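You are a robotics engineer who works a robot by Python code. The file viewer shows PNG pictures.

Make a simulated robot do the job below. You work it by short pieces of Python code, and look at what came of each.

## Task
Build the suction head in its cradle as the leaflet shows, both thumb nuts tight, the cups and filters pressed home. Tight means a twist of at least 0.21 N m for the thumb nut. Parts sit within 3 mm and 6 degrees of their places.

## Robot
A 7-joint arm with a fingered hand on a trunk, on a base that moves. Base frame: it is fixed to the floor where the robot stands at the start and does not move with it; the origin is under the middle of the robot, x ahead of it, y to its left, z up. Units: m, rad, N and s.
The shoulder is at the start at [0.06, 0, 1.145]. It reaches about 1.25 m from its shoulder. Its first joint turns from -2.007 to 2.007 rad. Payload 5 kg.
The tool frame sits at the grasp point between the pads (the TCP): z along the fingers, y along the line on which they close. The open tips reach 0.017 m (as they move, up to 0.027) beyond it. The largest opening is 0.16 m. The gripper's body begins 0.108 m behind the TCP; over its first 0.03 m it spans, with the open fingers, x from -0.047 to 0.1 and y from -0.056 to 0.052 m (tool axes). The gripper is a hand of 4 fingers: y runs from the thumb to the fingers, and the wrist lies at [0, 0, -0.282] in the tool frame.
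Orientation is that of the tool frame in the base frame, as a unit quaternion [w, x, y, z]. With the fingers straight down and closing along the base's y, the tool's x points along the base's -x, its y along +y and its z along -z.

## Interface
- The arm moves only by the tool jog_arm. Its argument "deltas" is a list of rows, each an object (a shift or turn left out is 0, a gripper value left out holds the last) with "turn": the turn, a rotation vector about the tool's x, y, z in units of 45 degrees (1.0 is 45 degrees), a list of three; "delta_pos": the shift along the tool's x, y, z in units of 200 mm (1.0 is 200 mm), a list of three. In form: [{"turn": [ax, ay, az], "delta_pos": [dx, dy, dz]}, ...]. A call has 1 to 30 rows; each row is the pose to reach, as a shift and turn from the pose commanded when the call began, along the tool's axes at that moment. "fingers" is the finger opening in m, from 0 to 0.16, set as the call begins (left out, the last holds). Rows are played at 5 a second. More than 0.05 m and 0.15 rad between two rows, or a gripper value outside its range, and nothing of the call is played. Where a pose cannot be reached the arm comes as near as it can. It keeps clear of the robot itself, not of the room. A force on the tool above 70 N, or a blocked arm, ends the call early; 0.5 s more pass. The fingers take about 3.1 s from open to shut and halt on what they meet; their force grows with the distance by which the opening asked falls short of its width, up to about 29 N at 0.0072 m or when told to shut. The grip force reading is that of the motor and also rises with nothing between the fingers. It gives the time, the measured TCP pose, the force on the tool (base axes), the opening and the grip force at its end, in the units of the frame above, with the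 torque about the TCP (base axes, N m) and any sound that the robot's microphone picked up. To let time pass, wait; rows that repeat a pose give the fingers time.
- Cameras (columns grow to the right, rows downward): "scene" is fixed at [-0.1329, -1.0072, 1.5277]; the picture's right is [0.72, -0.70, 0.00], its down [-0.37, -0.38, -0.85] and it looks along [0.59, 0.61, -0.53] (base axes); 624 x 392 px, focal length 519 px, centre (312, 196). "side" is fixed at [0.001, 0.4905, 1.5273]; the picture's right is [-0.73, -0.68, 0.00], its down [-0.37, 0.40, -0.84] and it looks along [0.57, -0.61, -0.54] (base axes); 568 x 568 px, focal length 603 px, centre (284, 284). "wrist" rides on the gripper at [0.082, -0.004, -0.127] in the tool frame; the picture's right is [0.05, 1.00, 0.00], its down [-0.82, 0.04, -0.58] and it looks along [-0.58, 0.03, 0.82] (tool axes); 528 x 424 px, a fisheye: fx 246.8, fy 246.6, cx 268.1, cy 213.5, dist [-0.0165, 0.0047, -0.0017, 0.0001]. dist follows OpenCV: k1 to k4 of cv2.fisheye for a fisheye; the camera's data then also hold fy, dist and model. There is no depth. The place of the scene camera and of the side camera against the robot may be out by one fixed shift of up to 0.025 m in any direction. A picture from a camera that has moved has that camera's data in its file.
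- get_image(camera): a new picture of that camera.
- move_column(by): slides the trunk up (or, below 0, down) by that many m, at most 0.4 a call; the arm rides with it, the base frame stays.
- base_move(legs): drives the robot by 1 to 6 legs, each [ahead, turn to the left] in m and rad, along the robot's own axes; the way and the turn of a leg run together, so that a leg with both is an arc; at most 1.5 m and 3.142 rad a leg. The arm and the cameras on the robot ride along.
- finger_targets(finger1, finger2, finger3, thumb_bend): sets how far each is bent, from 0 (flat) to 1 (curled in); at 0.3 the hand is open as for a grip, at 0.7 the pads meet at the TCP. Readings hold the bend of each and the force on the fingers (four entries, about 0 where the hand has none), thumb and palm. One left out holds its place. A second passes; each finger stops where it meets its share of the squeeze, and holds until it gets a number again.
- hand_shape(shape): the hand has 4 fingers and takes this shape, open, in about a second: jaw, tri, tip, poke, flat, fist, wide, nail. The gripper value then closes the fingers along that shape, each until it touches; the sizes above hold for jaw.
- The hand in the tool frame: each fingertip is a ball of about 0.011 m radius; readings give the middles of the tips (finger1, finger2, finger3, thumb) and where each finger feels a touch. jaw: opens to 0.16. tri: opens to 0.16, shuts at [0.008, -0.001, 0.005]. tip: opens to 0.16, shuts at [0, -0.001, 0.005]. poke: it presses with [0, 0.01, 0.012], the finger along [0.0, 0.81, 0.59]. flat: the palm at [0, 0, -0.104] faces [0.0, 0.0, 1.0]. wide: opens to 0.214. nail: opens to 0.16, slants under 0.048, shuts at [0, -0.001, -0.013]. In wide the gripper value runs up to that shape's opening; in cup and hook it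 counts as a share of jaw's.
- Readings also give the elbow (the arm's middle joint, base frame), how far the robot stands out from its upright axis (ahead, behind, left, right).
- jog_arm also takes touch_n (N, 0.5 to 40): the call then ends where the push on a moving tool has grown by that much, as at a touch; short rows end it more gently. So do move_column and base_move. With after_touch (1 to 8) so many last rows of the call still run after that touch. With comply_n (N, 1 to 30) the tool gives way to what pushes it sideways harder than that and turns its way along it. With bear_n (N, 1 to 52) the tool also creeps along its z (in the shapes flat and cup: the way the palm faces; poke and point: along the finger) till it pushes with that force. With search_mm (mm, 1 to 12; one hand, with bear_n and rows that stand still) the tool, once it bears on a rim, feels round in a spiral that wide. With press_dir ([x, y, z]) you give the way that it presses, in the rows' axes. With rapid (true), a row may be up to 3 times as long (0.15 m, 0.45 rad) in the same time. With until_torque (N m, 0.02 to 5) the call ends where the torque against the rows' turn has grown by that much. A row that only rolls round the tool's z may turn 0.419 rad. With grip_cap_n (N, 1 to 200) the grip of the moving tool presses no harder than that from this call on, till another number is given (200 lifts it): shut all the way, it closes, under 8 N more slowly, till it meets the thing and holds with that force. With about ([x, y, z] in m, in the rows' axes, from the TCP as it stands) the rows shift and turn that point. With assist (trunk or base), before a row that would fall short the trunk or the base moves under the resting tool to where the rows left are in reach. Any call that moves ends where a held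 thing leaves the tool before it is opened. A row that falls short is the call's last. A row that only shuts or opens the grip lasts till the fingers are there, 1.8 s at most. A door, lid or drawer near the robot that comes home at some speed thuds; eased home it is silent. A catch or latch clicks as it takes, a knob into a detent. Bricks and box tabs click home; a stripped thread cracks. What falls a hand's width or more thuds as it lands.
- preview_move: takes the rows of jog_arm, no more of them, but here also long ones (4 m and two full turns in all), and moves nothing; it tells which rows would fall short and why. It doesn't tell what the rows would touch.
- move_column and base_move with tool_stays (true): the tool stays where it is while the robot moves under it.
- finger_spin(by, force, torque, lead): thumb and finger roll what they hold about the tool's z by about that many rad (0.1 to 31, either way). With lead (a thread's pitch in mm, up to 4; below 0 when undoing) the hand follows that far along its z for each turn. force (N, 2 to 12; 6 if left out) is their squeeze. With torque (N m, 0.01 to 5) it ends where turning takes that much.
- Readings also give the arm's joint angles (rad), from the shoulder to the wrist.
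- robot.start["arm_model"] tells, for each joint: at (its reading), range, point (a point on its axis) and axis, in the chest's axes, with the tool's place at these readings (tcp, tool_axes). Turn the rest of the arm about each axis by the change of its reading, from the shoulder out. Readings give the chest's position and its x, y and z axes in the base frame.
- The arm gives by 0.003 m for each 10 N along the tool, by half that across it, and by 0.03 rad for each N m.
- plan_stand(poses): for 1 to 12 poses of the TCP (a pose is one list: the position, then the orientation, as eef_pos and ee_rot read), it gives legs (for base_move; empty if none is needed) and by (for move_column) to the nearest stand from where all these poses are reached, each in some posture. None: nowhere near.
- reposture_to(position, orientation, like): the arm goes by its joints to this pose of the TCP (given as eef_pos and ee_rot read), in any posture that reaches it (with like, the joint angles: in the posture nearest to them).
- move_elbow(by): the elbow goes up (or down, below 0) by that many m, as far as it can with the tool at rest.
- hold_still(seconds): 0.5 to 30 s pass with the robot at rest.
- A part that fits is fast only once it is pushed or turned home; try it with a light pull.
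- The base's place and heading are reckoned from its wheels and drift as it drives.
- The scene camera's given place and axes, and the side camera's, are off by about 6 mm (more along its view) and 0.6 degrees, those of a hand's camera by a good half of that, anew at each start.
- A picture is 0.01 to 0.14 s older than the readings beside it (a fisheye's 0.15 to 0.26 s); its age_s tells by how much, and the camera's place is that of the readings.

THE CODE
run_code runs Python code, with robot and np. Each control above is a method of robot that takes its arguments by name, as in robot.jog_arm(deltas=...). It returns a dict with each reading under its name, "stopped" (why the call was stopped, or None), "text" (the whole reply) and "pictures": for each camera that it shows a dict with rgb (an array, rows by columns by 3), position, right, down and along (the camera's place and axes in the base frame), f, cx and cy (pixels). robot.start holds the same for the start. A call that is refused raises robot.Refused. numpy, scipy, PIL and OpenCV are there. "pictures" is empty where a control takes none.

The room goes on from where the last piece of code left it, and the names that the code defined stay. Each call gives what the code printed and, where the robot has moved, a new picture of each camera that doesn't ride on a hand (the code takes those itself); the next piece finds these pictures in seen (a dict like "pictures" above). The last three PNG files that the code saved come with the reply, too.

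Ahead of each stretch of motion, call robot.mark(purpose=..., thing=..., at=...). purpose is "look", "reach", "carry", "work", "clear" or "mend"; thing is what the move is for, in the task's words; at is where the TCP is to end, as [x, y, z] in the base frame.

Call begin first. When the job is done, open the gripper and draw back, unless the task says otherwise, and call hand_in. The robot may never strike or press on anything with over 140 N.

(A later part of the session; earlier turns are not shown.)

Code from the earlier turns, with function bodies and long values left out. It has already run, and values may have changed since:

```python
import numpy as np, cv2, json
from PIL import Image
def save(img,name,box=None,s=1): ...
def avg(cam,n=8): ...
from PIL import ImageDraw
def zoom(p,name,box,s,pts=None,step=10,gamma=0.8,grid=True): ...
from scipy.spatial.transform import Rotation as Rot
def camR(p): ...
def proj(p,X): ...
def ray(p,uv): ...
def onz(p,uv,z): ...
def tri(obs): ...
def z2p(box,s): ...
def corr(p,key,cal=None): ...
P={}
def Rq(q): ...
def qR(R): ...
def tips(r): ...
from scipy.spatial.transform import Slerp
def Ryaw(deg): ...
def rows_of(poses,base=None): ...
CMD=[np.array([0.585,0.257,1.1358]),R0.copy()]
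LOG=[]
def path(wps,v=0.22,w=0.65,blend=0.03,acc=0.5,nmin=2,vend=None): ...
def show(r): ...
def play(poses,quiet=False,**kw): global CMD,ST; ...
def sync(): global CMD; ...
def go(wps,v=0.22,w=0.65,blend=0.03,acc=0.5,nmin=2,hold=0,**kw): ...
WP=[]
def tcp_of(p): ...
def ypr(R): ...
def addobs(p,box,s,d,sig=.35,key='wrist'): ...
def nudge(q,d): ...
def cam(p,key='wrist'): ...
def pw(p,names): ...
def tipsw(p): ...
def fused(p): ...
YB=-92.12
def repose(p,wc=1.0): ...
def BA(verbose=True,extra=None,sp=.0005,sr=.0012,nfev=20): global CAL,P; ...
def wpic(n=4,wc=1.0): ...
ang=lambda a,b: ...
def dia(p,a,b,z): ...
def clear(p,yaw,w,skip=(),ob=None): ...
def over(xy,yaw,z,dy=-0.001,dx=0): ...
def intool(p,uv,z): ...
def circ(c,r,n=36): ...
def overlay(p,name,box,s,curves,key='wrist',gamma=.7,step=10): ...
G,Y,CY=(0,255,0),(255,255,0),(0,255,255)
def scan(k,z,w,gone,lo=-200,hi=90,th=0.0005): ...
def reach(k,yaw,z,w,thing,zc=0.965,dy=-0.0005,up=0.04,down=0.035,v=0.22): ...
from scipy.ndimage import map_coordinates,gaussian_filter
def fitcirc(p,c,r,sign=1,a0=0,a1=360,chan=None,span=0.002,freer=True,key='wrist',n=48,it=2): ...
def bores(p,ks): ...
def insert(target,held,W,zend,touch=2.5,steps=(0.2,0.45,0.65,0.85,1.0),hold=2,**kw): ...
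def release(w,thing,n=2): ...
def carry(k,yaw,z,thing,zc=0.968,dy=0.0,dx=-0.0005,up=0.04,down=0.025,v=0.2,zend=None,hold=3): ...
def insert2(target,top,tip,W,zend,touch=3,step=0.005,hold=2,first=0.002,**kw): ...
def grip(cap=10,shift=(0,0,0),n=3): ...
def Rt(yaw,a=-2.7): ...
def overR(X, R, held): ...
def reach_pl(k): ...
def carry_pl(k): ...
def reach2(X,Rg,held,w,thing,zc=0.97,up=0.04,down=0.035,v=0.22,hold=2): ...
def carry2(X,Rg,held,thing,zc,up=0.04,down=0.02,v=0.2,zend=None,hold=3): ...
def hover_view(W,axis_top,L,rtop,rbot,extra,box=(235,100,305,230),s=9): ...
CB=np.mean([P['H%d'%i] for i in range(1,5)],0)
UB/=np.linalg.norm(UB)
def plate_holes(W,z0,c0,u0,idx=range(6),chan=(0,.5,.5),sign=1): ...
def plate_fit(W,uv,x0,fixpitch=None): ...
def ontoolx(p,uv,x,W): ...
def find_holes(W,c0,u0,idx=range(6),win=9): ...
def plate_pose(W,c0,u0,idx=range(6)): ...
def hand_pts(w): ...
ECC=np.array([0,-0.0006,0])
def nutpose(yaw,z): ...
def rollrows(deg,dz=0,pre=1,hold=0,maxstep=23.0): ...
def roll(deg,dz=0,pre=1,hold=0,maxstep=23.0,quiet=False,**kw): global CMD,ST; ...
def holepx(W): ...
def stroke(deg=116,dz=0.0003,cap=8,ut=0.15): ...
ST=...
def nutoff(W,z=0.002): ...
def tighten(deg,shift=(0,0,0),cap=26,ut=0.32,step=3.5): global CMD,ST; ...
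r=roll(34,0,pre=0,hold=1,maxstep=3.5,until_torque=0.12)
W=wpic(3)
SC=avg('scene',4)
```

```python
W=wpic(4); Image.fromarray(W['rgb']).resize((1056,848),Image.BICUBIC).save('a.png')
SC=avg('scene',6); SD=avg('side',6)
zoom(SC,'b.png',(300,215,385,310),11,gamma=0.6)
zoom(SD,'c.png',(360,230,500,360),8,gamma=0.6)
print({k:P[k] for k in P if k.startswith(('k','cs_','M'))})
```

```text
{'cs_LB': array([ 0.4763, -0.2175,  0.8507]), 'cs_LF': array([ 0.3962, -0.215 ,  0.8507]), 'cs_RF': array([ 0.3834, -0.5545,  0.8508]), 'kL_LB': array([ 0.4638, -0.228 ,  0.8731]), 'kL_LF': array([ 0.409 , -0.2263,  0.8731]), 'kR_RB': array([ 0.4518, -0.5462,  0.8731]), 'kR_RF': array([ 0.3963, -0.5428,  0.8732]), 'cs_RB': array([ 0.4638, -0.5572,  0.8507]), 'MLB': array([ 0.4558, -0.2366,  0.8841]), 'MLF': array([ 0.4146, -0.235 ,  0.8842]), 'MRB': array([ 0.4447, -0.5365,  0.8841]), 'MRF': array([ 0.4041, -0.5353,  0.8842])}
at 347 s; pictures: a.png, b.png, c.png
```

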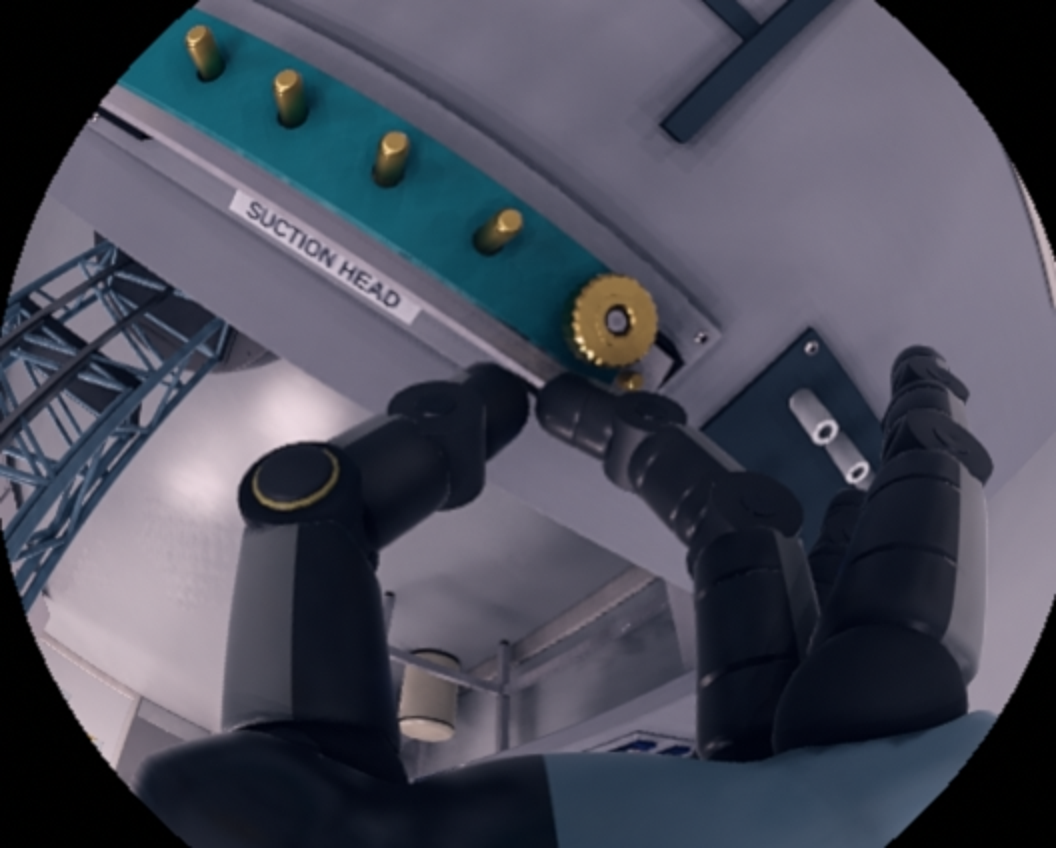

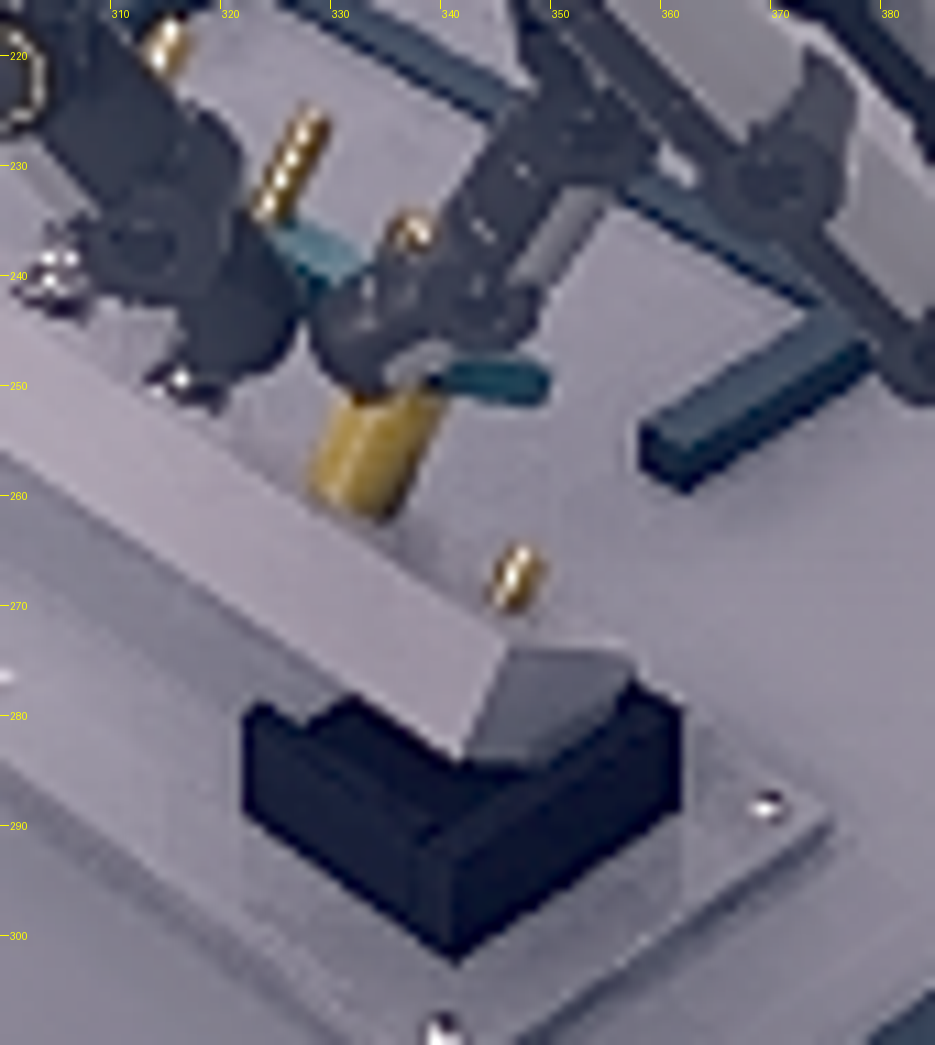

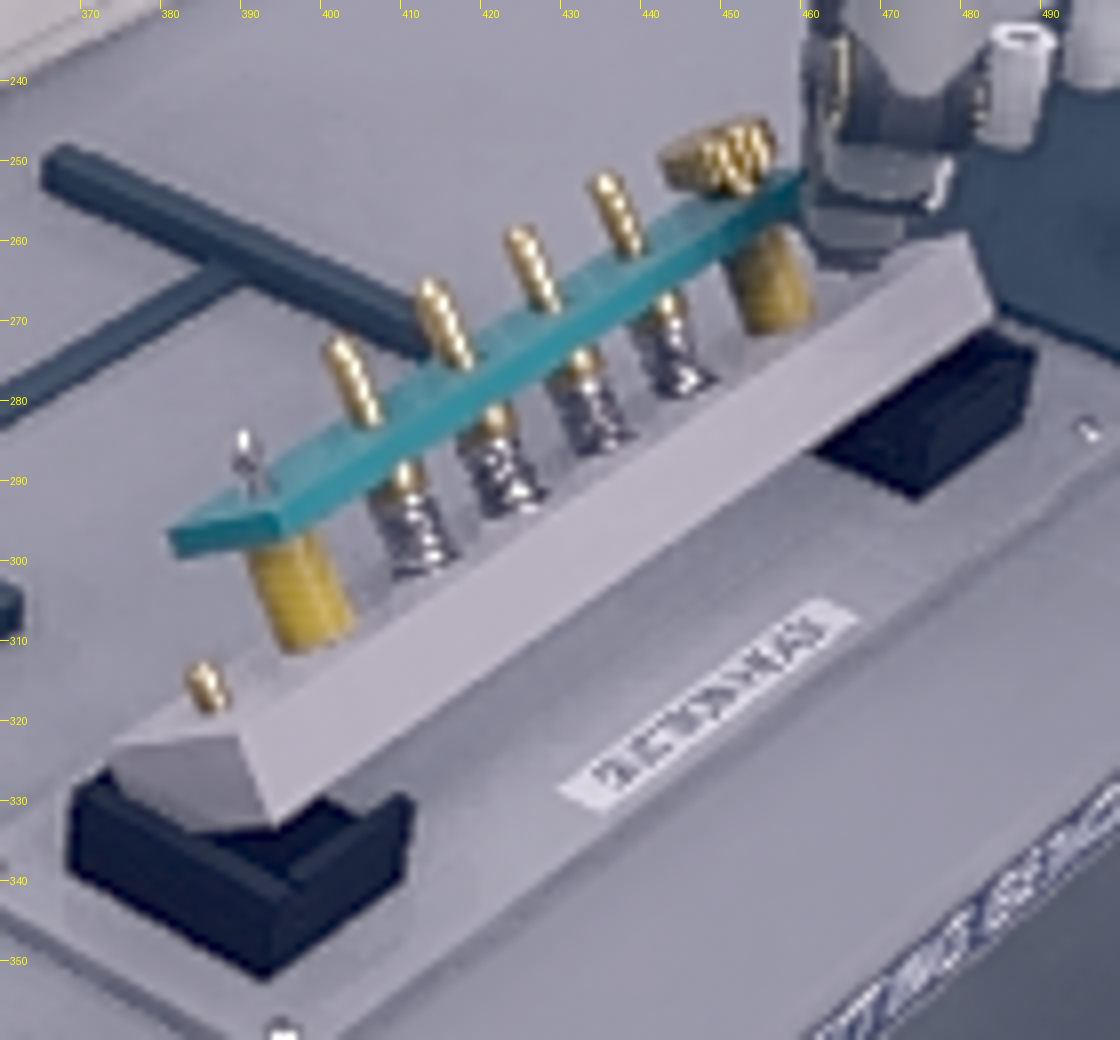

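```python
from scipy.optimize import least_squares
ub=np.r_[UB[:2],0]; ua=np.array([ub[1],-ub[0],0]); print(ub,ua,CB)
C0=np.r_[CB[:2],0.8842]
def Bpt(u,s,h): return np.array([u,s,h])
RB0=np.c_[ua,ub,[0,0,1]]
def barpose(x): return C0+x[:3], RB0@Rot.from_rotvec(x[3:6]).as_matrix()
Hs=[0.054,0.018,-0.018,-0.054]
def obs(hb):
    return [('scene',(-0.0205,-0.15,0),(346.2,273.7)),('scene',(-0.0205,-0.15,-hb),(342.1,284.3)),('scene',(0,-0.134,0.0083),(347.5,265)),('scene',(0,-0.054,0.0553),(328.5,225.8)),
    ('side',(-0.0205,0.15,0),(389.7,321.8)),('side',(-0.0205,0.15,-hb),(394.3,333)),('side',(-0.0205,-0.15,0),(480.3,259.3)),('side',(0,0.134,0.0083),(385.3,313.5)),('side',(0,0.096,0.048),(390.3,284.5))]+\
    [('side',(0,s,0.0553),q) for s,q in zip(Hs,[(402.3,273),(413.7,265.8),(425,259.3),(435.7,252.6)])]+\
    [('wrist',(0,s,0.0553),q) for s,q in zip(Hs,[(100,17.5),(144.5,39.5),(197.5,70.5),(255.5,109.5)])]+[('wrist',(0,-0.096,0.048),(308.5,160.5))]
CM={'scene':cam(SC,'scene'),'side':cam(SD,'side'),'wrist':cam(W)}
def res(x):
    c,R=barpose(x); return np.concatenate([(proj(CM[k],c+R@np.array(p))[0]-q)*(0.5 if k=='wrist' else 1) for k,p,q in obs(x[6])])
f=least_squares(res,[0,0,0,0,0.45,0,0.024],loss='soft_l1'); x=f.x; print(x[:3],np.degrees(x[3:6]),x[6],np.round(f.fun,1))
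c,R=barpose(x); hb=x[6]
def rel(X): return RB0.T@(X-C0)
for nm,p in dict(rearbot_R=(0.0205,-0.15,-hb),rearbot_L=(0.0205,0.15,-hb),frontbot_R=(-0.0205,-0.15,-hb),plateF=(-0.017,-0.105,0.035),plateFb=(-0.017,-0.105,0.029),nutF=(-0.0137,-0.096,0.05)).items(): print(nm,rel(c+R@np.array(p)))
t,Rh=W['tcp']
for q in ST['fingertips']:
    X=t+Rh@np.array(q); print('tip',rel(X),'in bar',R.T@(X-c))
r=ST; print(LOG[-1][-300:])
```

```text
[0.0386 0.9993 0.    ] [ 0.9993 -0.0386  0.    ] [ 0.4295 -0.3859  0.8842]
[ 0.0109 -0.0016  0.0065] [-0.0836 31.7414 -0.0617] 0.02102160116691601 [-0.1  0.2 -0.5 -0.1  0.5  1.2 -0.7 -0.3  0.2  0.  -0.3 -0.   0.8  0.2 -0.1  0.9  0.4  0.8  1.2 -0.2  1.3 -0.1  1.2 -0.5  1.2 -0.5 -0.4 -1.9 -0.3 -1.3  0.1
 -0.5  0.   0.   0.7 -1.1]
rearbot_R [ 0.0172 -0.1513 -0.0219]
rearbot_L [ 0.0174  0.1487 -0.0224]
frontbot_R [-0.0177 -0.1512 -0.0004]
plateF [ 0.0148 -0.1062  0.0454]
plateFb [ 0.0116 -0.1062  0.0403]
nutF [ 0.0255 -0.0971  0.0564]
tip [ 0.096  -0.1806  0.0674] in bar [ 0.0406 -0.1795  0.0964]
tip [ 0.0052 -0.1035  0.0467] in bar [-0.0259 -0.1023  0.0311]
tip [ 0.0479 -0.2147  0.0678] in bar [-0.0005 -0.2135  0.0714]
tip [-0.0081 -0.0852  0.0485] in bar [-0.0381 -0.084   0.0256]
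9]
robot x, y, heading: [-0.0015, 0.0008, -0.001]
stands out: [0.537, 0.31, 0.35, 0.621]
chest position: [0.0006, -0.0008, 1.1445]
chest axes: [[1.0, 0.0003, 0.0], [-0.0003, 1.0, 0.0004], [0.0, -0.0004, 1.0]]
stopped in row 13: the held thing left the tool; the commanded pose is now the measured one
at 347 s; pictures: none, as the robot has not moved
```

```python
print(len(WP))
L=WP[-22:]
for i,w in enumerate(L): print(i,w['st']['t'],np.round(ypr(Rq(w['st']['ee_rot']))[0],1),w['st']['gripper_width'],w['st']['torque'][2])
def unwrap(w,c,rs=np.linspace(0.010,0.016,31),n=720,R=None):
    a=np.arange(n)*2*np.pi/n; U=np.c_[np.cos(a),np.sin(a),0*a]
    if R is not None: U=U@R.T
    X=c+U[None]*rs[:,None,None]; uv=proj(cam(w),X.reshape(-1,3)); img=w['rgb'].astype(float)
    return np.stack([map_coordinates(img[...,k],[uv[:,1]-.5,uv[:,0]-.5],order=3,mode='nearest') for k in range(3)],-1).reshape(len(rs),n,3)
strips=[];NI=[]
for i,w in enumerate(L):
    if not(254<w['st']['t']<345): continue
    t,R=w['tcp']; o,rr,e,px=nutoff(w); c=t+R@o
    s=unwrap(w,c); NI.append((i,w,c,s)); im=Image.fromarray(np.clip(255*(np.clip(s,0,255)/200)**0.8,0,255).astype(np.uint8)).resize((1440,50),Image.BICUBIC)
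    d=ImageDraw.Draw(im); d.text((2,2),'%d t=%.0f r=%.1f'%(i,w['st']['t'],rr*1000),fill=(255,255,0))
    for k in range(24): d.line([k*60,0,k*60,5],fill=(0,255,0))
    strips.append(np.array(im))
Image.fromarray(np.vstack(strips)).save('a.png')
```

```text
90
0 207.8 -92.4 0.0232 0.02
1 210.2 -92.4 0.0233 0.0
2 211.6 -92.4 0.0234 -0.03
3 254.3 -173.3 0.0504 0.07
4 262.8 -33.8 0.0366 0.0
5 265.7 -150.1 0.024 0.04
6 271.2 -150.0 0.0237 -0.02
7 276.7 -150.1 0.0226 0.02
8 282.6 -150.1 0.0224 0.02
9 288.4 -150.0 0.0233 0.01
10 293.9 -149.7 0.0242 0.05
11 299.7 -150.0 0.0241 0.02
12 305.5 -150.0 0.0233 0.0
13 310.9 -149.9 0.023 0.13
14 316.8 -149.9 0.0229 0.14
15 322.7 -150.1 0.0214 0.12
16 332.5 -121.4 0.0158 0.27
17 334.0 -121.4 0.0158 0.22
18 337.3 -71.4 0.0367 0.03
19 343.4 -113.3 0.0225 0.2
20 347.1 -146.8 0.0021 -0.01
21 347.1 -146.8 0.0021 -0.01
at 347 s; pictures: a.png
```

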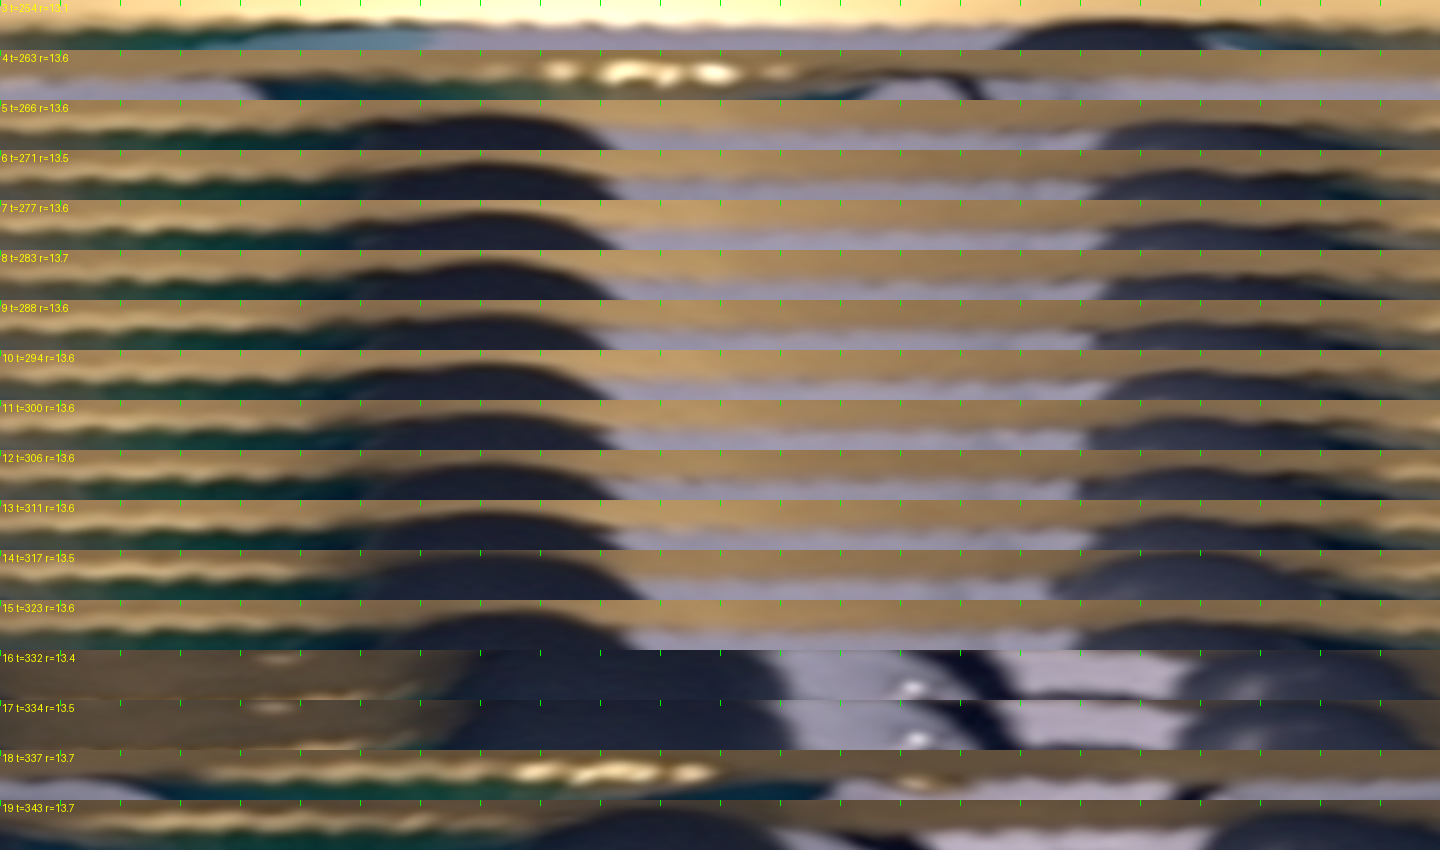

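```python
from scipy.ndimage import gaussian_filter1d
def knurl(w,c0=None,Ns=(24,),Rn=None,ret=False):
    t,R=w['tcp']; c=t+R@np.array([0,0,0.002]) if c0 is None else c0
    if Rn is None:
        for sp in (0.005,0.002,0.001): c,rr,e=fitcirc(w,c,0.0136,sign=-1,span=sp,chan=[1,0,-1],freer=False)
    s=unwrap(w,c,rs=np.linspace(0.0122,0.0146,13),R=Rn); g=(s[...,0]-s[...,2]*0.7).mean(0)
    a=np.arange(720)*2*np.pi/720
    m=gaussian_filter1d(g,14,mode='wrap'); h=(g-m)/np.maximum(m,15)
    vis=gaussian_filter1d((s[:4,:,0]-s[:4,:,2]).mean(0),6,mode='wrap')>18
    h=np.clip(h,-.25,.25)*vis
    return [(N,round(abs(z)*100,2),round(np.degrees(np.angle(z))/N%(360/N),1)) for N in Ns for z in [np.mean(h*np.exp(1j*N*a))]]
for i in (3,5,13,18): print(i,[(n,a) for n,a,p in knurl(L[i],Ns=range(18,33))])
for i in range(0,20):
    c0=None
    if i in(16,17): t,R=L[i]['tcp']; c0=t+R@np.array([0.0035,0.0014,0.003])
    print(i,L[i]['st']['t'],np.round(ypr(L[i]['tcp'][1])[0],1),knurl(L[i],c0,Ns=(24,)))
```

```text
3 [(18, np.float64(0.45)), (19, np.float64(0.44)), (20, np.float64(0.73)), (21, np.float64(0.76)), (22, np.float64(0.49)), (23, np.float64(1.88)), (24, np.float64(2.44)), (25, np.float64(1.63)), (26, np.float64(0.56)), (27, np.float64(0.18)), (28, np.float64(0.13)), (29, np.float64(0.38)), (30, np.float64(0.16)), (31, np.float64(0.37)), (32, np.float64(0.34))]
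5 [(18, np.float64(0.11)), (19, np.float64(0.41)), (20, np.float64(0.12)), (21, np.float64(0.37)), (22, np.float64(0.73)), (23, np.float64(1.83)), (24, np.float64(1.88)), (25, np.float64(0.38)), (26, np.float64(0.59)), (27, np.float64(0.57)), (28, np.float64(0.44)), (29, np.float64(0.5)), (30, np.float64(0.11)), (31, np.float64(0.27)), (32, np.float64(0.2))]
13 [(18, np.float64(1.05)), (19, np.float64(1.43)), (20, np.float64(1.33)), (21, np.float64(0.53)), (22, np.float64(0.93)), (23, np.float64(1.96)), (24, np.float64(2.09)), (25, np.float64(0.42)), (26, np.float64(0.53)), (27, np.float64(0.33)), (28, np.float64(0.16)), (29, np.float64(0.14)), (30, np.float64(0.16)), (31, np.float64(0.13)), (32, np.float64(0.21))]
18 [(18, np.float64(2.23)), (19, np.float64(2.14)), (20, np.float64(1.09)), (21, np.float64(1.08)), (22, np.float64(2.04)), (23, np.float64(2.4)), (24, np.float64(1.64)), (25, np.float64(2.04)), (26, np.float64(0.97)), (27, np.float64(1.18)), (28, np.float64(0.9)), (29, np.float64(0.49)), (30, np.float64(0.13)), (31, np.float64(0.3)), (32, np.float64(0.23))]
0 207.8 -92.4 [(24, np.float64(0.87), np.float64(14.8))]
1 210.2 -92.4 [(24, np.float64(1.6), np.float64(0.2))]
2 211.6 -92.4 [(24, np.float64(1.49), np.float64(14.4))]
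3 254.3 -173.4 [(24, np.float64(2.44), np.float64(2.6))]
4 262.8 -33.8 [(24, np.float64(1.96), np.float64(1.9))]
5 265.7 -150.1 [(24, np.float64(1.88), np.float64(9.4))]
6 271.2 -150.0 [(24, np.float64(2.0), np.float64(0.8))]
7 276.7 -150.1 [(24, np.float64(1.37), np.float64(5.9))]
8 282.6 -150.1 [(24, np.float64(1.64), np.float64(7.9))]
9 288.4 -150.0 [(24, np.float64(1.69), np.float64(13.3))]
10 293.9 -149.8 [(24, np.float64(2.27), np.float64(9.7))]
11 299.7 -150.0 [(24, np.float64(1.84), np.float64(0.6))]
12 305.5 -150.1 [(24, np.float64(1.47), np.float64(4.1))]
13 310.9 -150.0 [(24, np.float64(2.09), np.float64(2.2))]
14 316.8 -149.9 [(24, np.float64(1.96), np.float64(9.6))]
15 322.7 -150.1 [(24, np.float64(2.06), np.float64(4.9))]
16 332.5 -121.5 [(24, np.float64(1.61), np.float64(6.9))]
17 334.0 -121.5 [(24, np.float64(1.49), np.float64(6.7))]
18 337.3 -71.5 [(24, np.float64(1.64), np.float64(8.8))]
19 343.4 -113.2 [(24, np.float64(1.89), np.float64(9.6))]
at 347 s; pictures: none, as the robot has not moved
```

```python
def edge(th): th=np.radians(th); return ua*(-0.037*np.cos(th)+0.056*np.sin(th))+np.array([0,0,0.037*np.sin(th)+0.056*np.cos(th)])
p0=CMD[0].copy(); Rh=CMD[1].copy()
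ths=[30.5,28.5,26,23,20,17,14,11,8.5,6,4,2,0]
ps=[(p0+edge(a)-edge(31.7),Rh) for a in ths]; ps+=[(ps[-1][0]-ua*d,Rh) for d in (0.002,0.004,0.006)]
robot.mark(purpose='mend',thing='bar',at=ps[-1][0].tolist())
r=play(ps+[ps[-1]],touch_n=5); print(r['text'][-200:])
W=wpic(4); Image.fromarray(W['rgb']).resize((1056,848),Image.BICUBIC).save('a.png')
SC=avg('scene',6); SD=avg('side',6)
zoom(SC,'b.png',(230,190,380,310),7,gamma=0.6)
zoom(SD,'c.png',(360,230,500,360),8,gamma=0.6)
```

```text
t 350.8 pos [0.3881, -0.4821, 0.9259] ypr [-146.65   -0.35    0.37] F [-0.5, -0.5, 0.0] T [0.0, -0.03, 0.0] w 0.0 g 25.7 ff [0.0, 0.0, 0.0, 0.1, 0.0, 0.0] stop: None
   tips [[0.0296, 0.0942, 0.004], [0.0004, 0.0064, 0.0064], [-0.0296, 0.0994, 0.0033], [-0.0001, -0.0071, 0.0006]] {"joints allow a turn about the tool's z of": [4.014, -3.84]}
.49]
robot x, y, heading: [-0.0015, 0.0008, -0.001]
stands out: [0.48, 0.31, 0.35, 0.6]
chest position: [0.0006, -0.0005, 1.1445]
chest axes: [[1.0, 0.0, 0.0], [0.0, 1.0, 0.0002], [0.0, -0.0002, 1.0]]
at 351 s; pictures: scene, side, a.png, b.png, c.png
```

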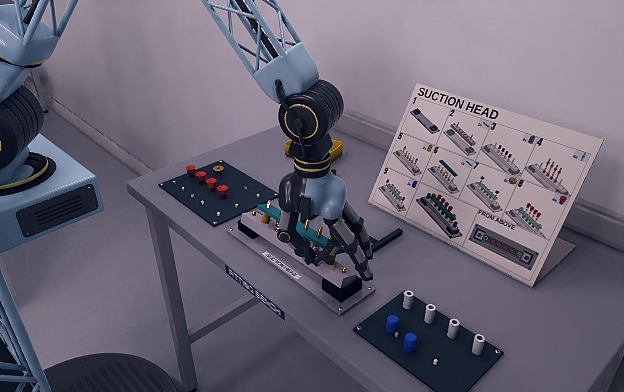

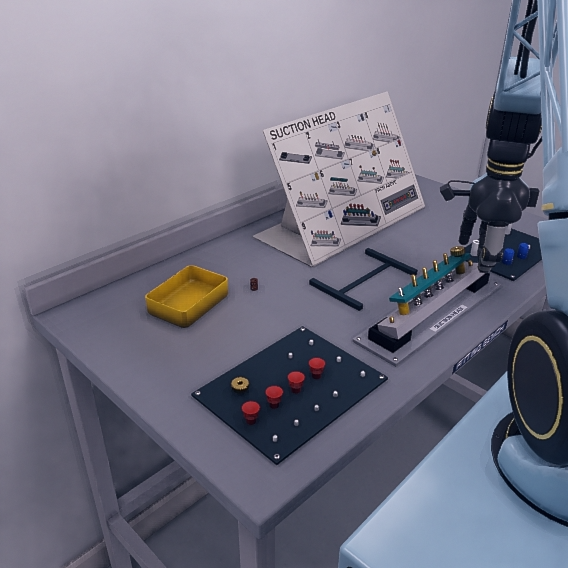

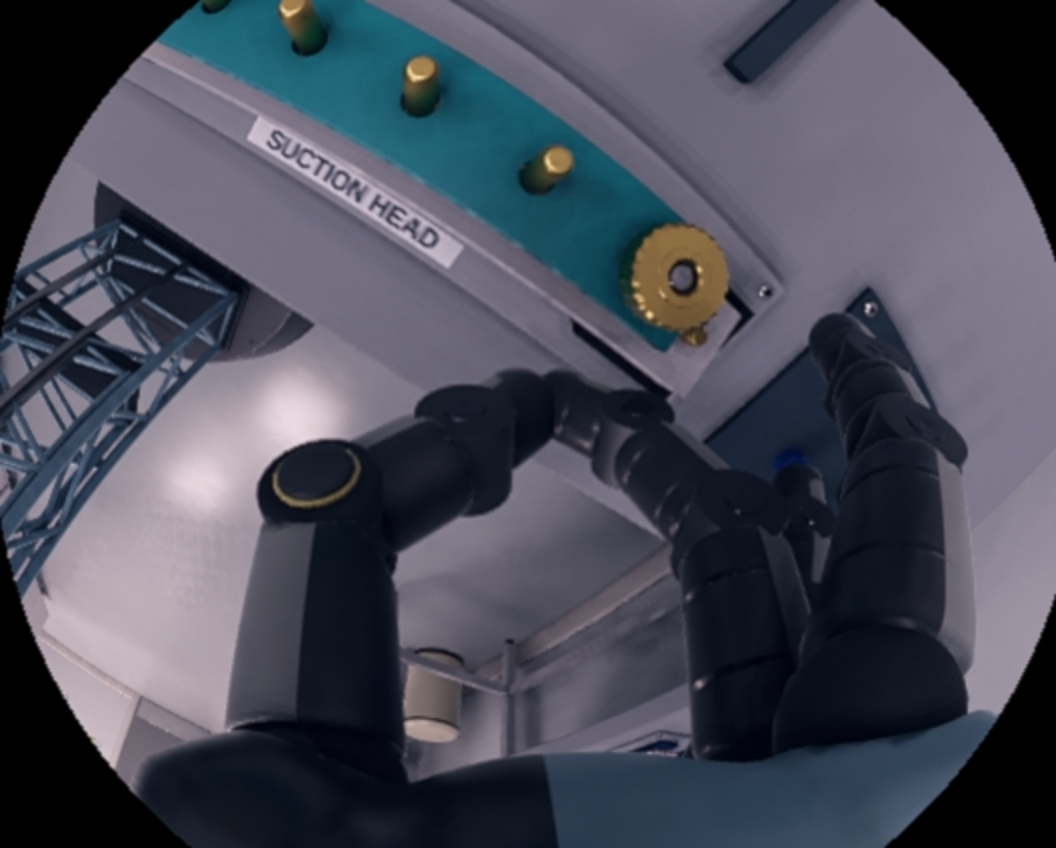

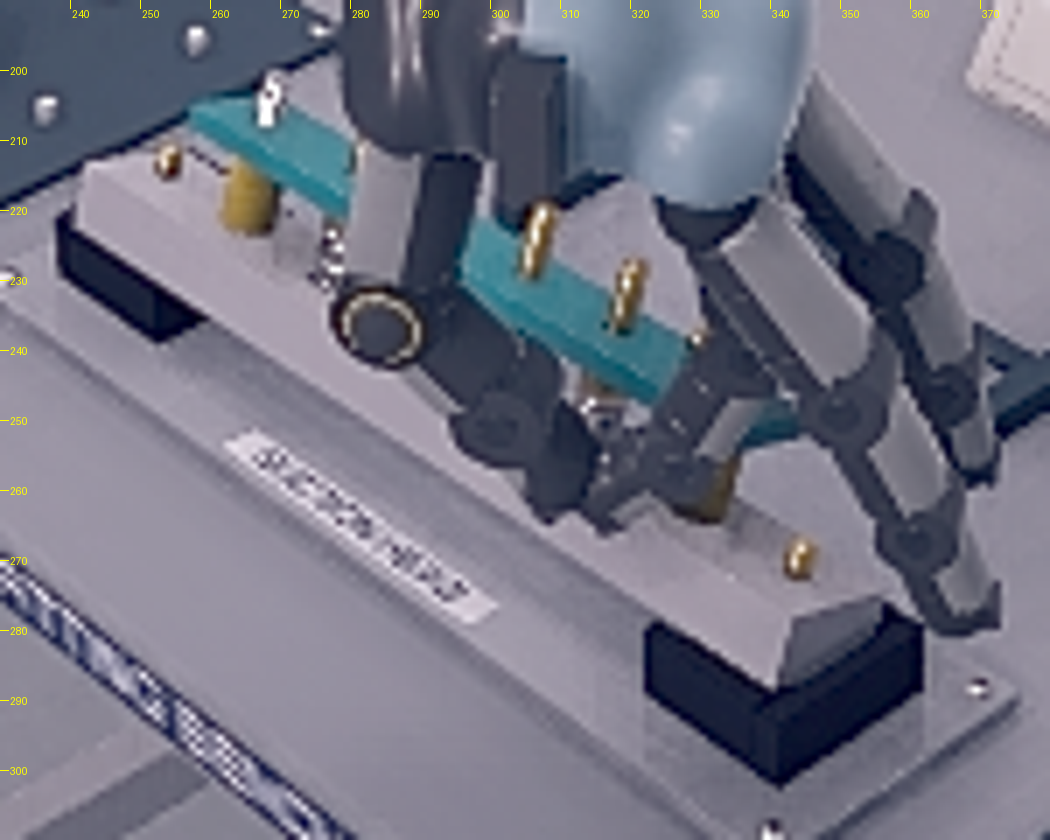

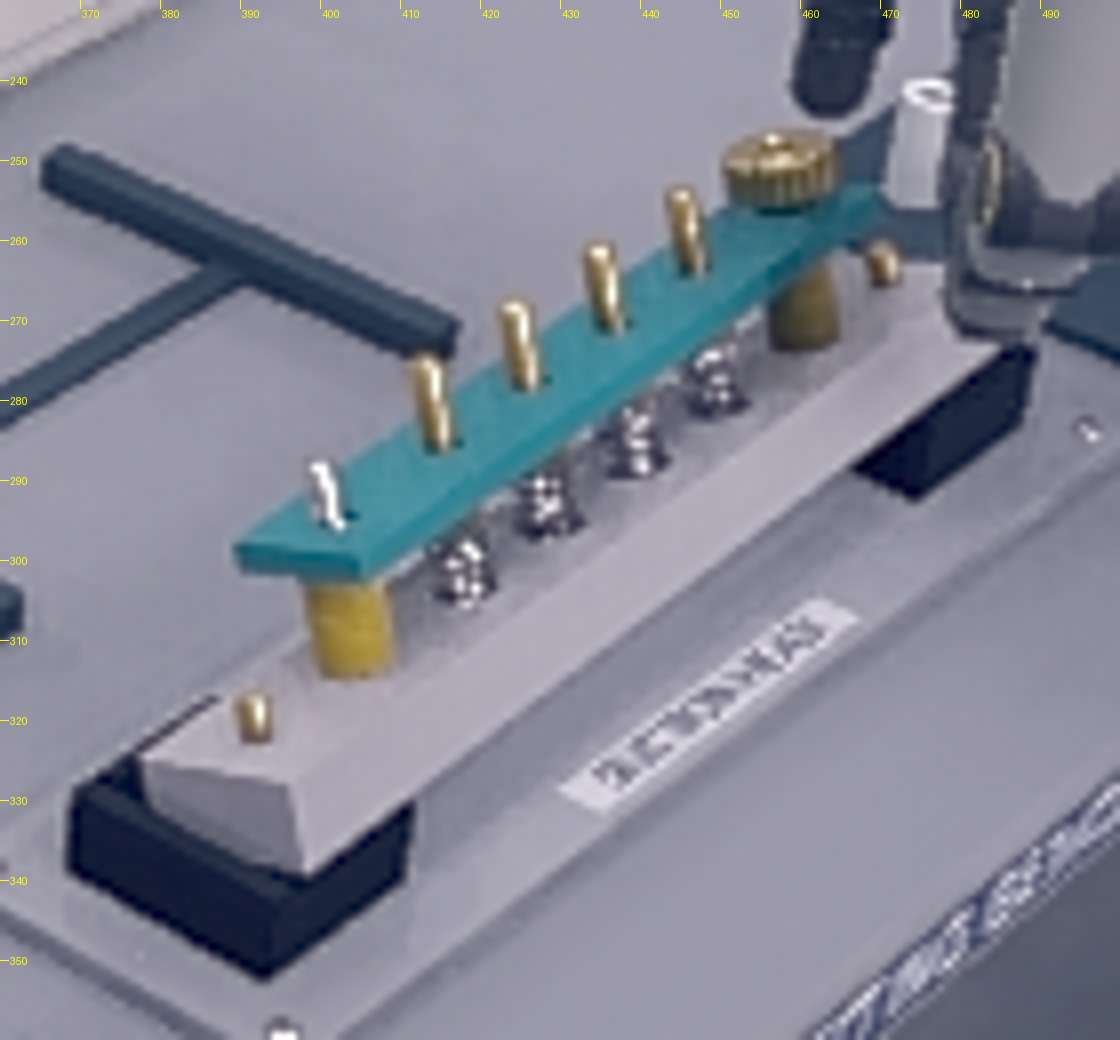

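```python
def obs(hb,hw):
    return [('scene',(-hw,-0.15,0),(343.2,278.3)),('scene',(-hw,-0.15,-hb),(340.7,288.3)),('scene',(0,-0.134,0.0083),(344.3,268.2)),('scene',(0,-0.054,0.0553),(320.5,228)),('scene',(0,-0.018,0.0553),(307.6,219.8)),
    ('scene',(-hw,0.15,0),(241.9,213.5)),('scene',(-hw,0.15,-hb),(240.3,222.5)),('scene',(0,0.096,0.048),(269,201.5)),
    ('side',(-hw,0.15,0),(396,327.8)),('side',(-hw,0.15,-hb),(397.9,339.3)),('side',(hw,0.15,0),(377.8,325)),('side',(0,0.134,0.0083),(391.6,317.5)),('side',(0,0.096,0.048),(400,288.5))]+\
    [('side',(0,s,0.0553),q) for s,q in zip(Hs,[(413.3,275.2),(424.3,268.3),(435,261),(445.2,254.2)])]+\
    [('wrist',(0,s,0.0553),q) for s,q in zip(Hs[2:],[(210.7,34.5),(279.5,80)])]+[('wrist',(0,-0.096,0.048),(341.3,138.3))]
CM={'scene':cam(SC,'scene'),'side':cam(SD,'side'),'wrist':cam(W)}
def res(x):
    c,R=barpose(x); return np.concatenate([(proj(CM[k],c+R@np.array(p))[0]-q)*(0.5 if k=='wrist' else 1) for k,p,q in obs(x[6],x[7])])
f=least_squares(res,[0,0,0,0,0.25,0,0.022,0.02],loss='soft_l1'); x=f.x; print(x[:3],np.degrees(x[3:6]),x[6:],np.round(f.fun,1))
c,R=barpose(x); hb,hw=x[6:]
for nm,p in dict(rearbot_R=(hw,-0.15,-hb),rearbot_L=(hw,0.15,-hb),frontbot_R=(-hw,-0.15,-hb),frontbot_L=(-hw,0.15,-hb),fronttop=(-hw,0,0),plateF=(-0.017,0,0.035),nutF=(-0.0137,-0.096,0.05)).items(): print(nm,rel(c+R@np.array(p)))
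for k in('kL_LB','kL_LF','kR_RB','kR_RF'): print(k,rel(P[k]))
def box(u0,u1,s0,s1,z,c=C0,R=RB0,n=14):
    pts=[(u0,s0),(u1,s0),(u1,s1),(u0,s1),(u0,s0)]; return np.array([c+R@np.r_[np.array(a)+(np.array(b)-a)*t,z] for a,b in zip(pts[:-1],pts[1:]) for t in np.linspace(0,1,n)])
cur=[(box(-0.0275,0.0275,0.118,0.158,-0.011),Y),(box(-0.0215,0.0215,0.118,0.152,-0.011),G),(box(-0.0275,0.0275,-0.118,-0.158,-0.011),Y),(box(-0.0215,0.0215,-0.118,-0.152,-0.011),G),(box(-hw,hw,-.15,.15,-hb,c,R,60),CY)]
overlay(SD,'a.png',(362,305,420,358),16,cur,key='side',gamma=0.45); overlay(SC,'b.png',(316,262,368,306),18,cur,key='scene',gamma=0.45)
overlay(W,'c.png',(270,120,400,230),8,cur,gamma=0.5)
```

```text
[ 0.0013 -0.0009  0.0053] [-0.3274 18.9003  1.0775] [0.0217 0.0194] [-0.1 -0.2 -0.5  0.2  0.3 -0.  -0.3 -0.4 -0.3  0.2  0.4 -0.4  0.1 -0.3  0.3 -0.  -0.1  0.2  0.2 -0.1  0.1 -0.2 -0.1  0.6  0.4  0.1  0.1  0.5  0.4 -0.1  0.5
  0.   0.6 -0.1  0.1 -0.4  0.1 -0.   0.1 -0.4]
rearbot_R [ 0.0156 -0.1506 -0.021 ]
rearbot_L [ 0.0098  0.1493 -0.0218]
frontbot_R [-0.0211 -0.1513 -0.0085]
frontbot_L [-0.027   0.1486 -0.0092]
fronttop [-0.017  -0.0012  0.0116]
plateF [-0.0034 -0.0008  0.044 ]
nutF [ 0.0064 -0.0966  0.0573]
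kL_LB [ 0.0281  0.1591 -0.0111]
kL_LF [-0.0267  0.1587 -0.0111]
kR_RB [ 0.0285 -0.1594 -0.0111]
kR_RF [-0.0272 -0.1581 -0.011 ]
at 351 s; pictures: a.png, b.png, c.png
```

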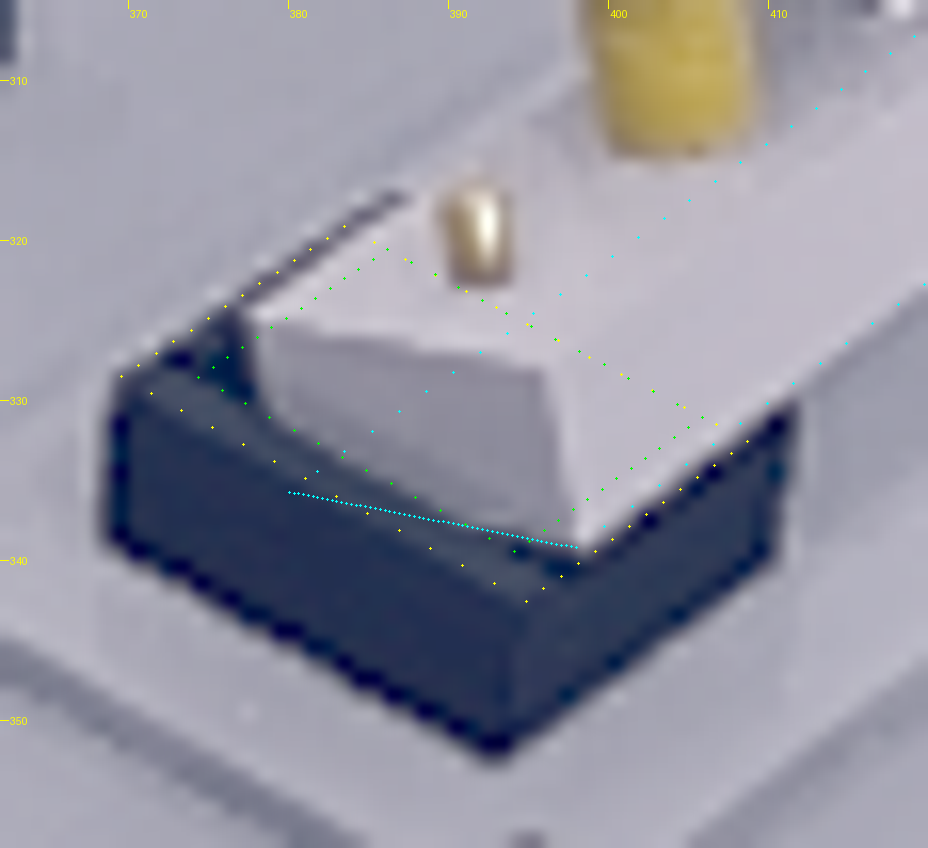

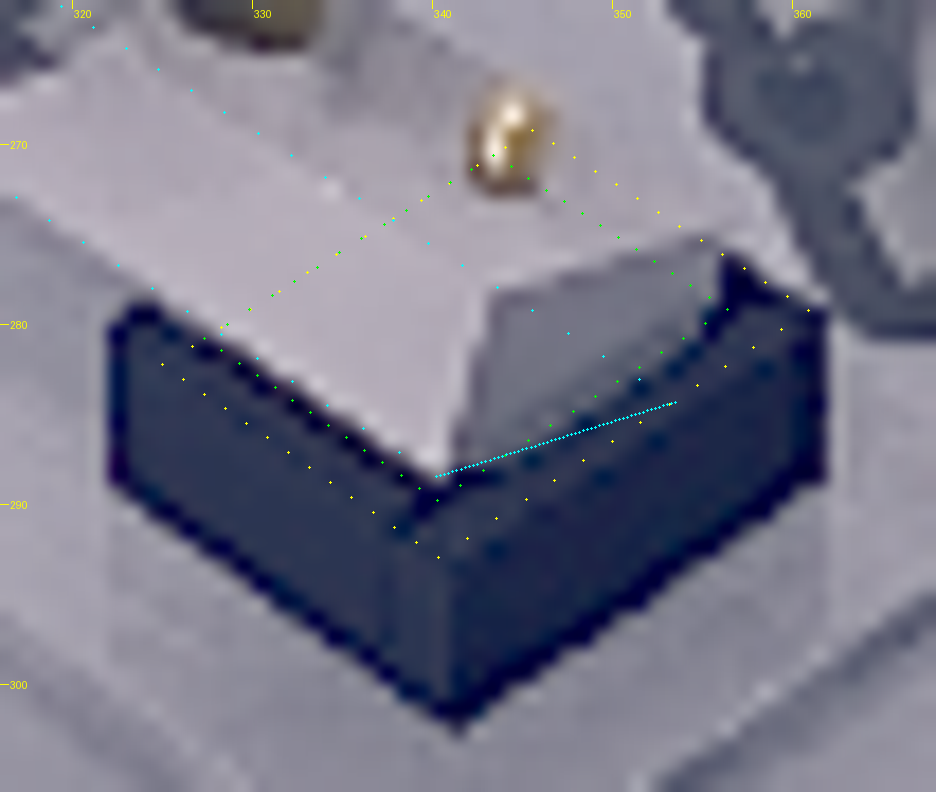

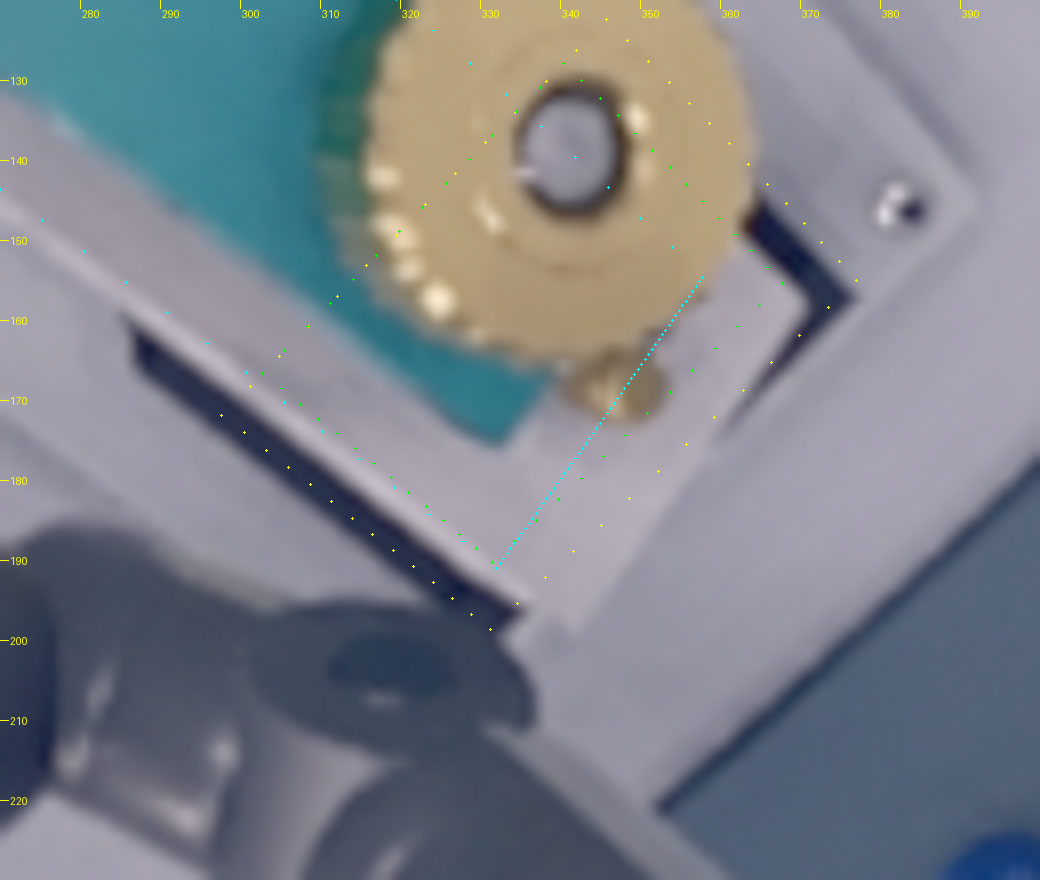

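```python
def BP(u,s,z): return C0+ua*u+ub*s+[0,0,z]
Rg=Ryaw(YB); g=overR(BP(0.014,0.045,0.005),Rg,[0,0,0]); p=CMD[0].copy(); Rp=CMD[1]; sl=Slerp([0,1],Rot.from_matrix([Rp,Rg]))
robot.mark(purpose='mend',thing='bar',at=g.tolist())
wps=[(np.r_[p[:2],0.972],Rp),(np.r_[p[:2]*.7+g[:2]*.3,0.982],sl(.35).as_matrix()),(np.r_[g[:2],0.975],Rg),(g,Rg)]
ps=path(wps,v=0.16,acc=0.3,blend=0.02)
r=play(ps+[ps[-1]]*2,fingers=0.09)
W=wpic(4); t,R=W['tcp']; print(rel(t),[rel(t+R@np.array(q)) for q in r['fingertips']])
Image.fromarray(W['rgb']).resize((1056,848),Image.BICUBIC).save('a.png')
SC=avg('scene',4); SD=avg('side',4)
zoom(SC,'b.png',(230,190,380,310),7,gamma=0.6)
zoom(SD,'c.png',(360,230,500,360),8,gamma=0.6)
```

```text
t 354.1 pos [0.4463, -0.3408, 0.8904] ypr [-92.11   0.08  -0.24] F [-0.5, -0.6, 0.8] T [0.02, 0.01, -0.02] w 0.0897 g 0.1 ff [0.1, 0.1, 0.1, 0.0, 0.1, 0.0] stop: None
   tips [[0.0295, 0.1238, -0.015], [-0.0002, 0.0546, 0.0068], [-0.0303, 0.1241, -0.0149], [-0.0004, -0.057, 0.0039]] {'mean force': [-0.14, -0.52, -0.29], "joints allow a turn about the tool's z of": [4.712, -3.316]}
[0.0146 0.0455 0.0061] [array([0.1384, 0.0753, 0.0206]), array([ 0.0692,  0.0454, -0.0009]), array([0.1388, 0.0155, 0.0205]), array([-0.0424,  0.0449,  0.0024])]
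at 354 s; pictures: scene, side, a.png, b.png, c.png
```

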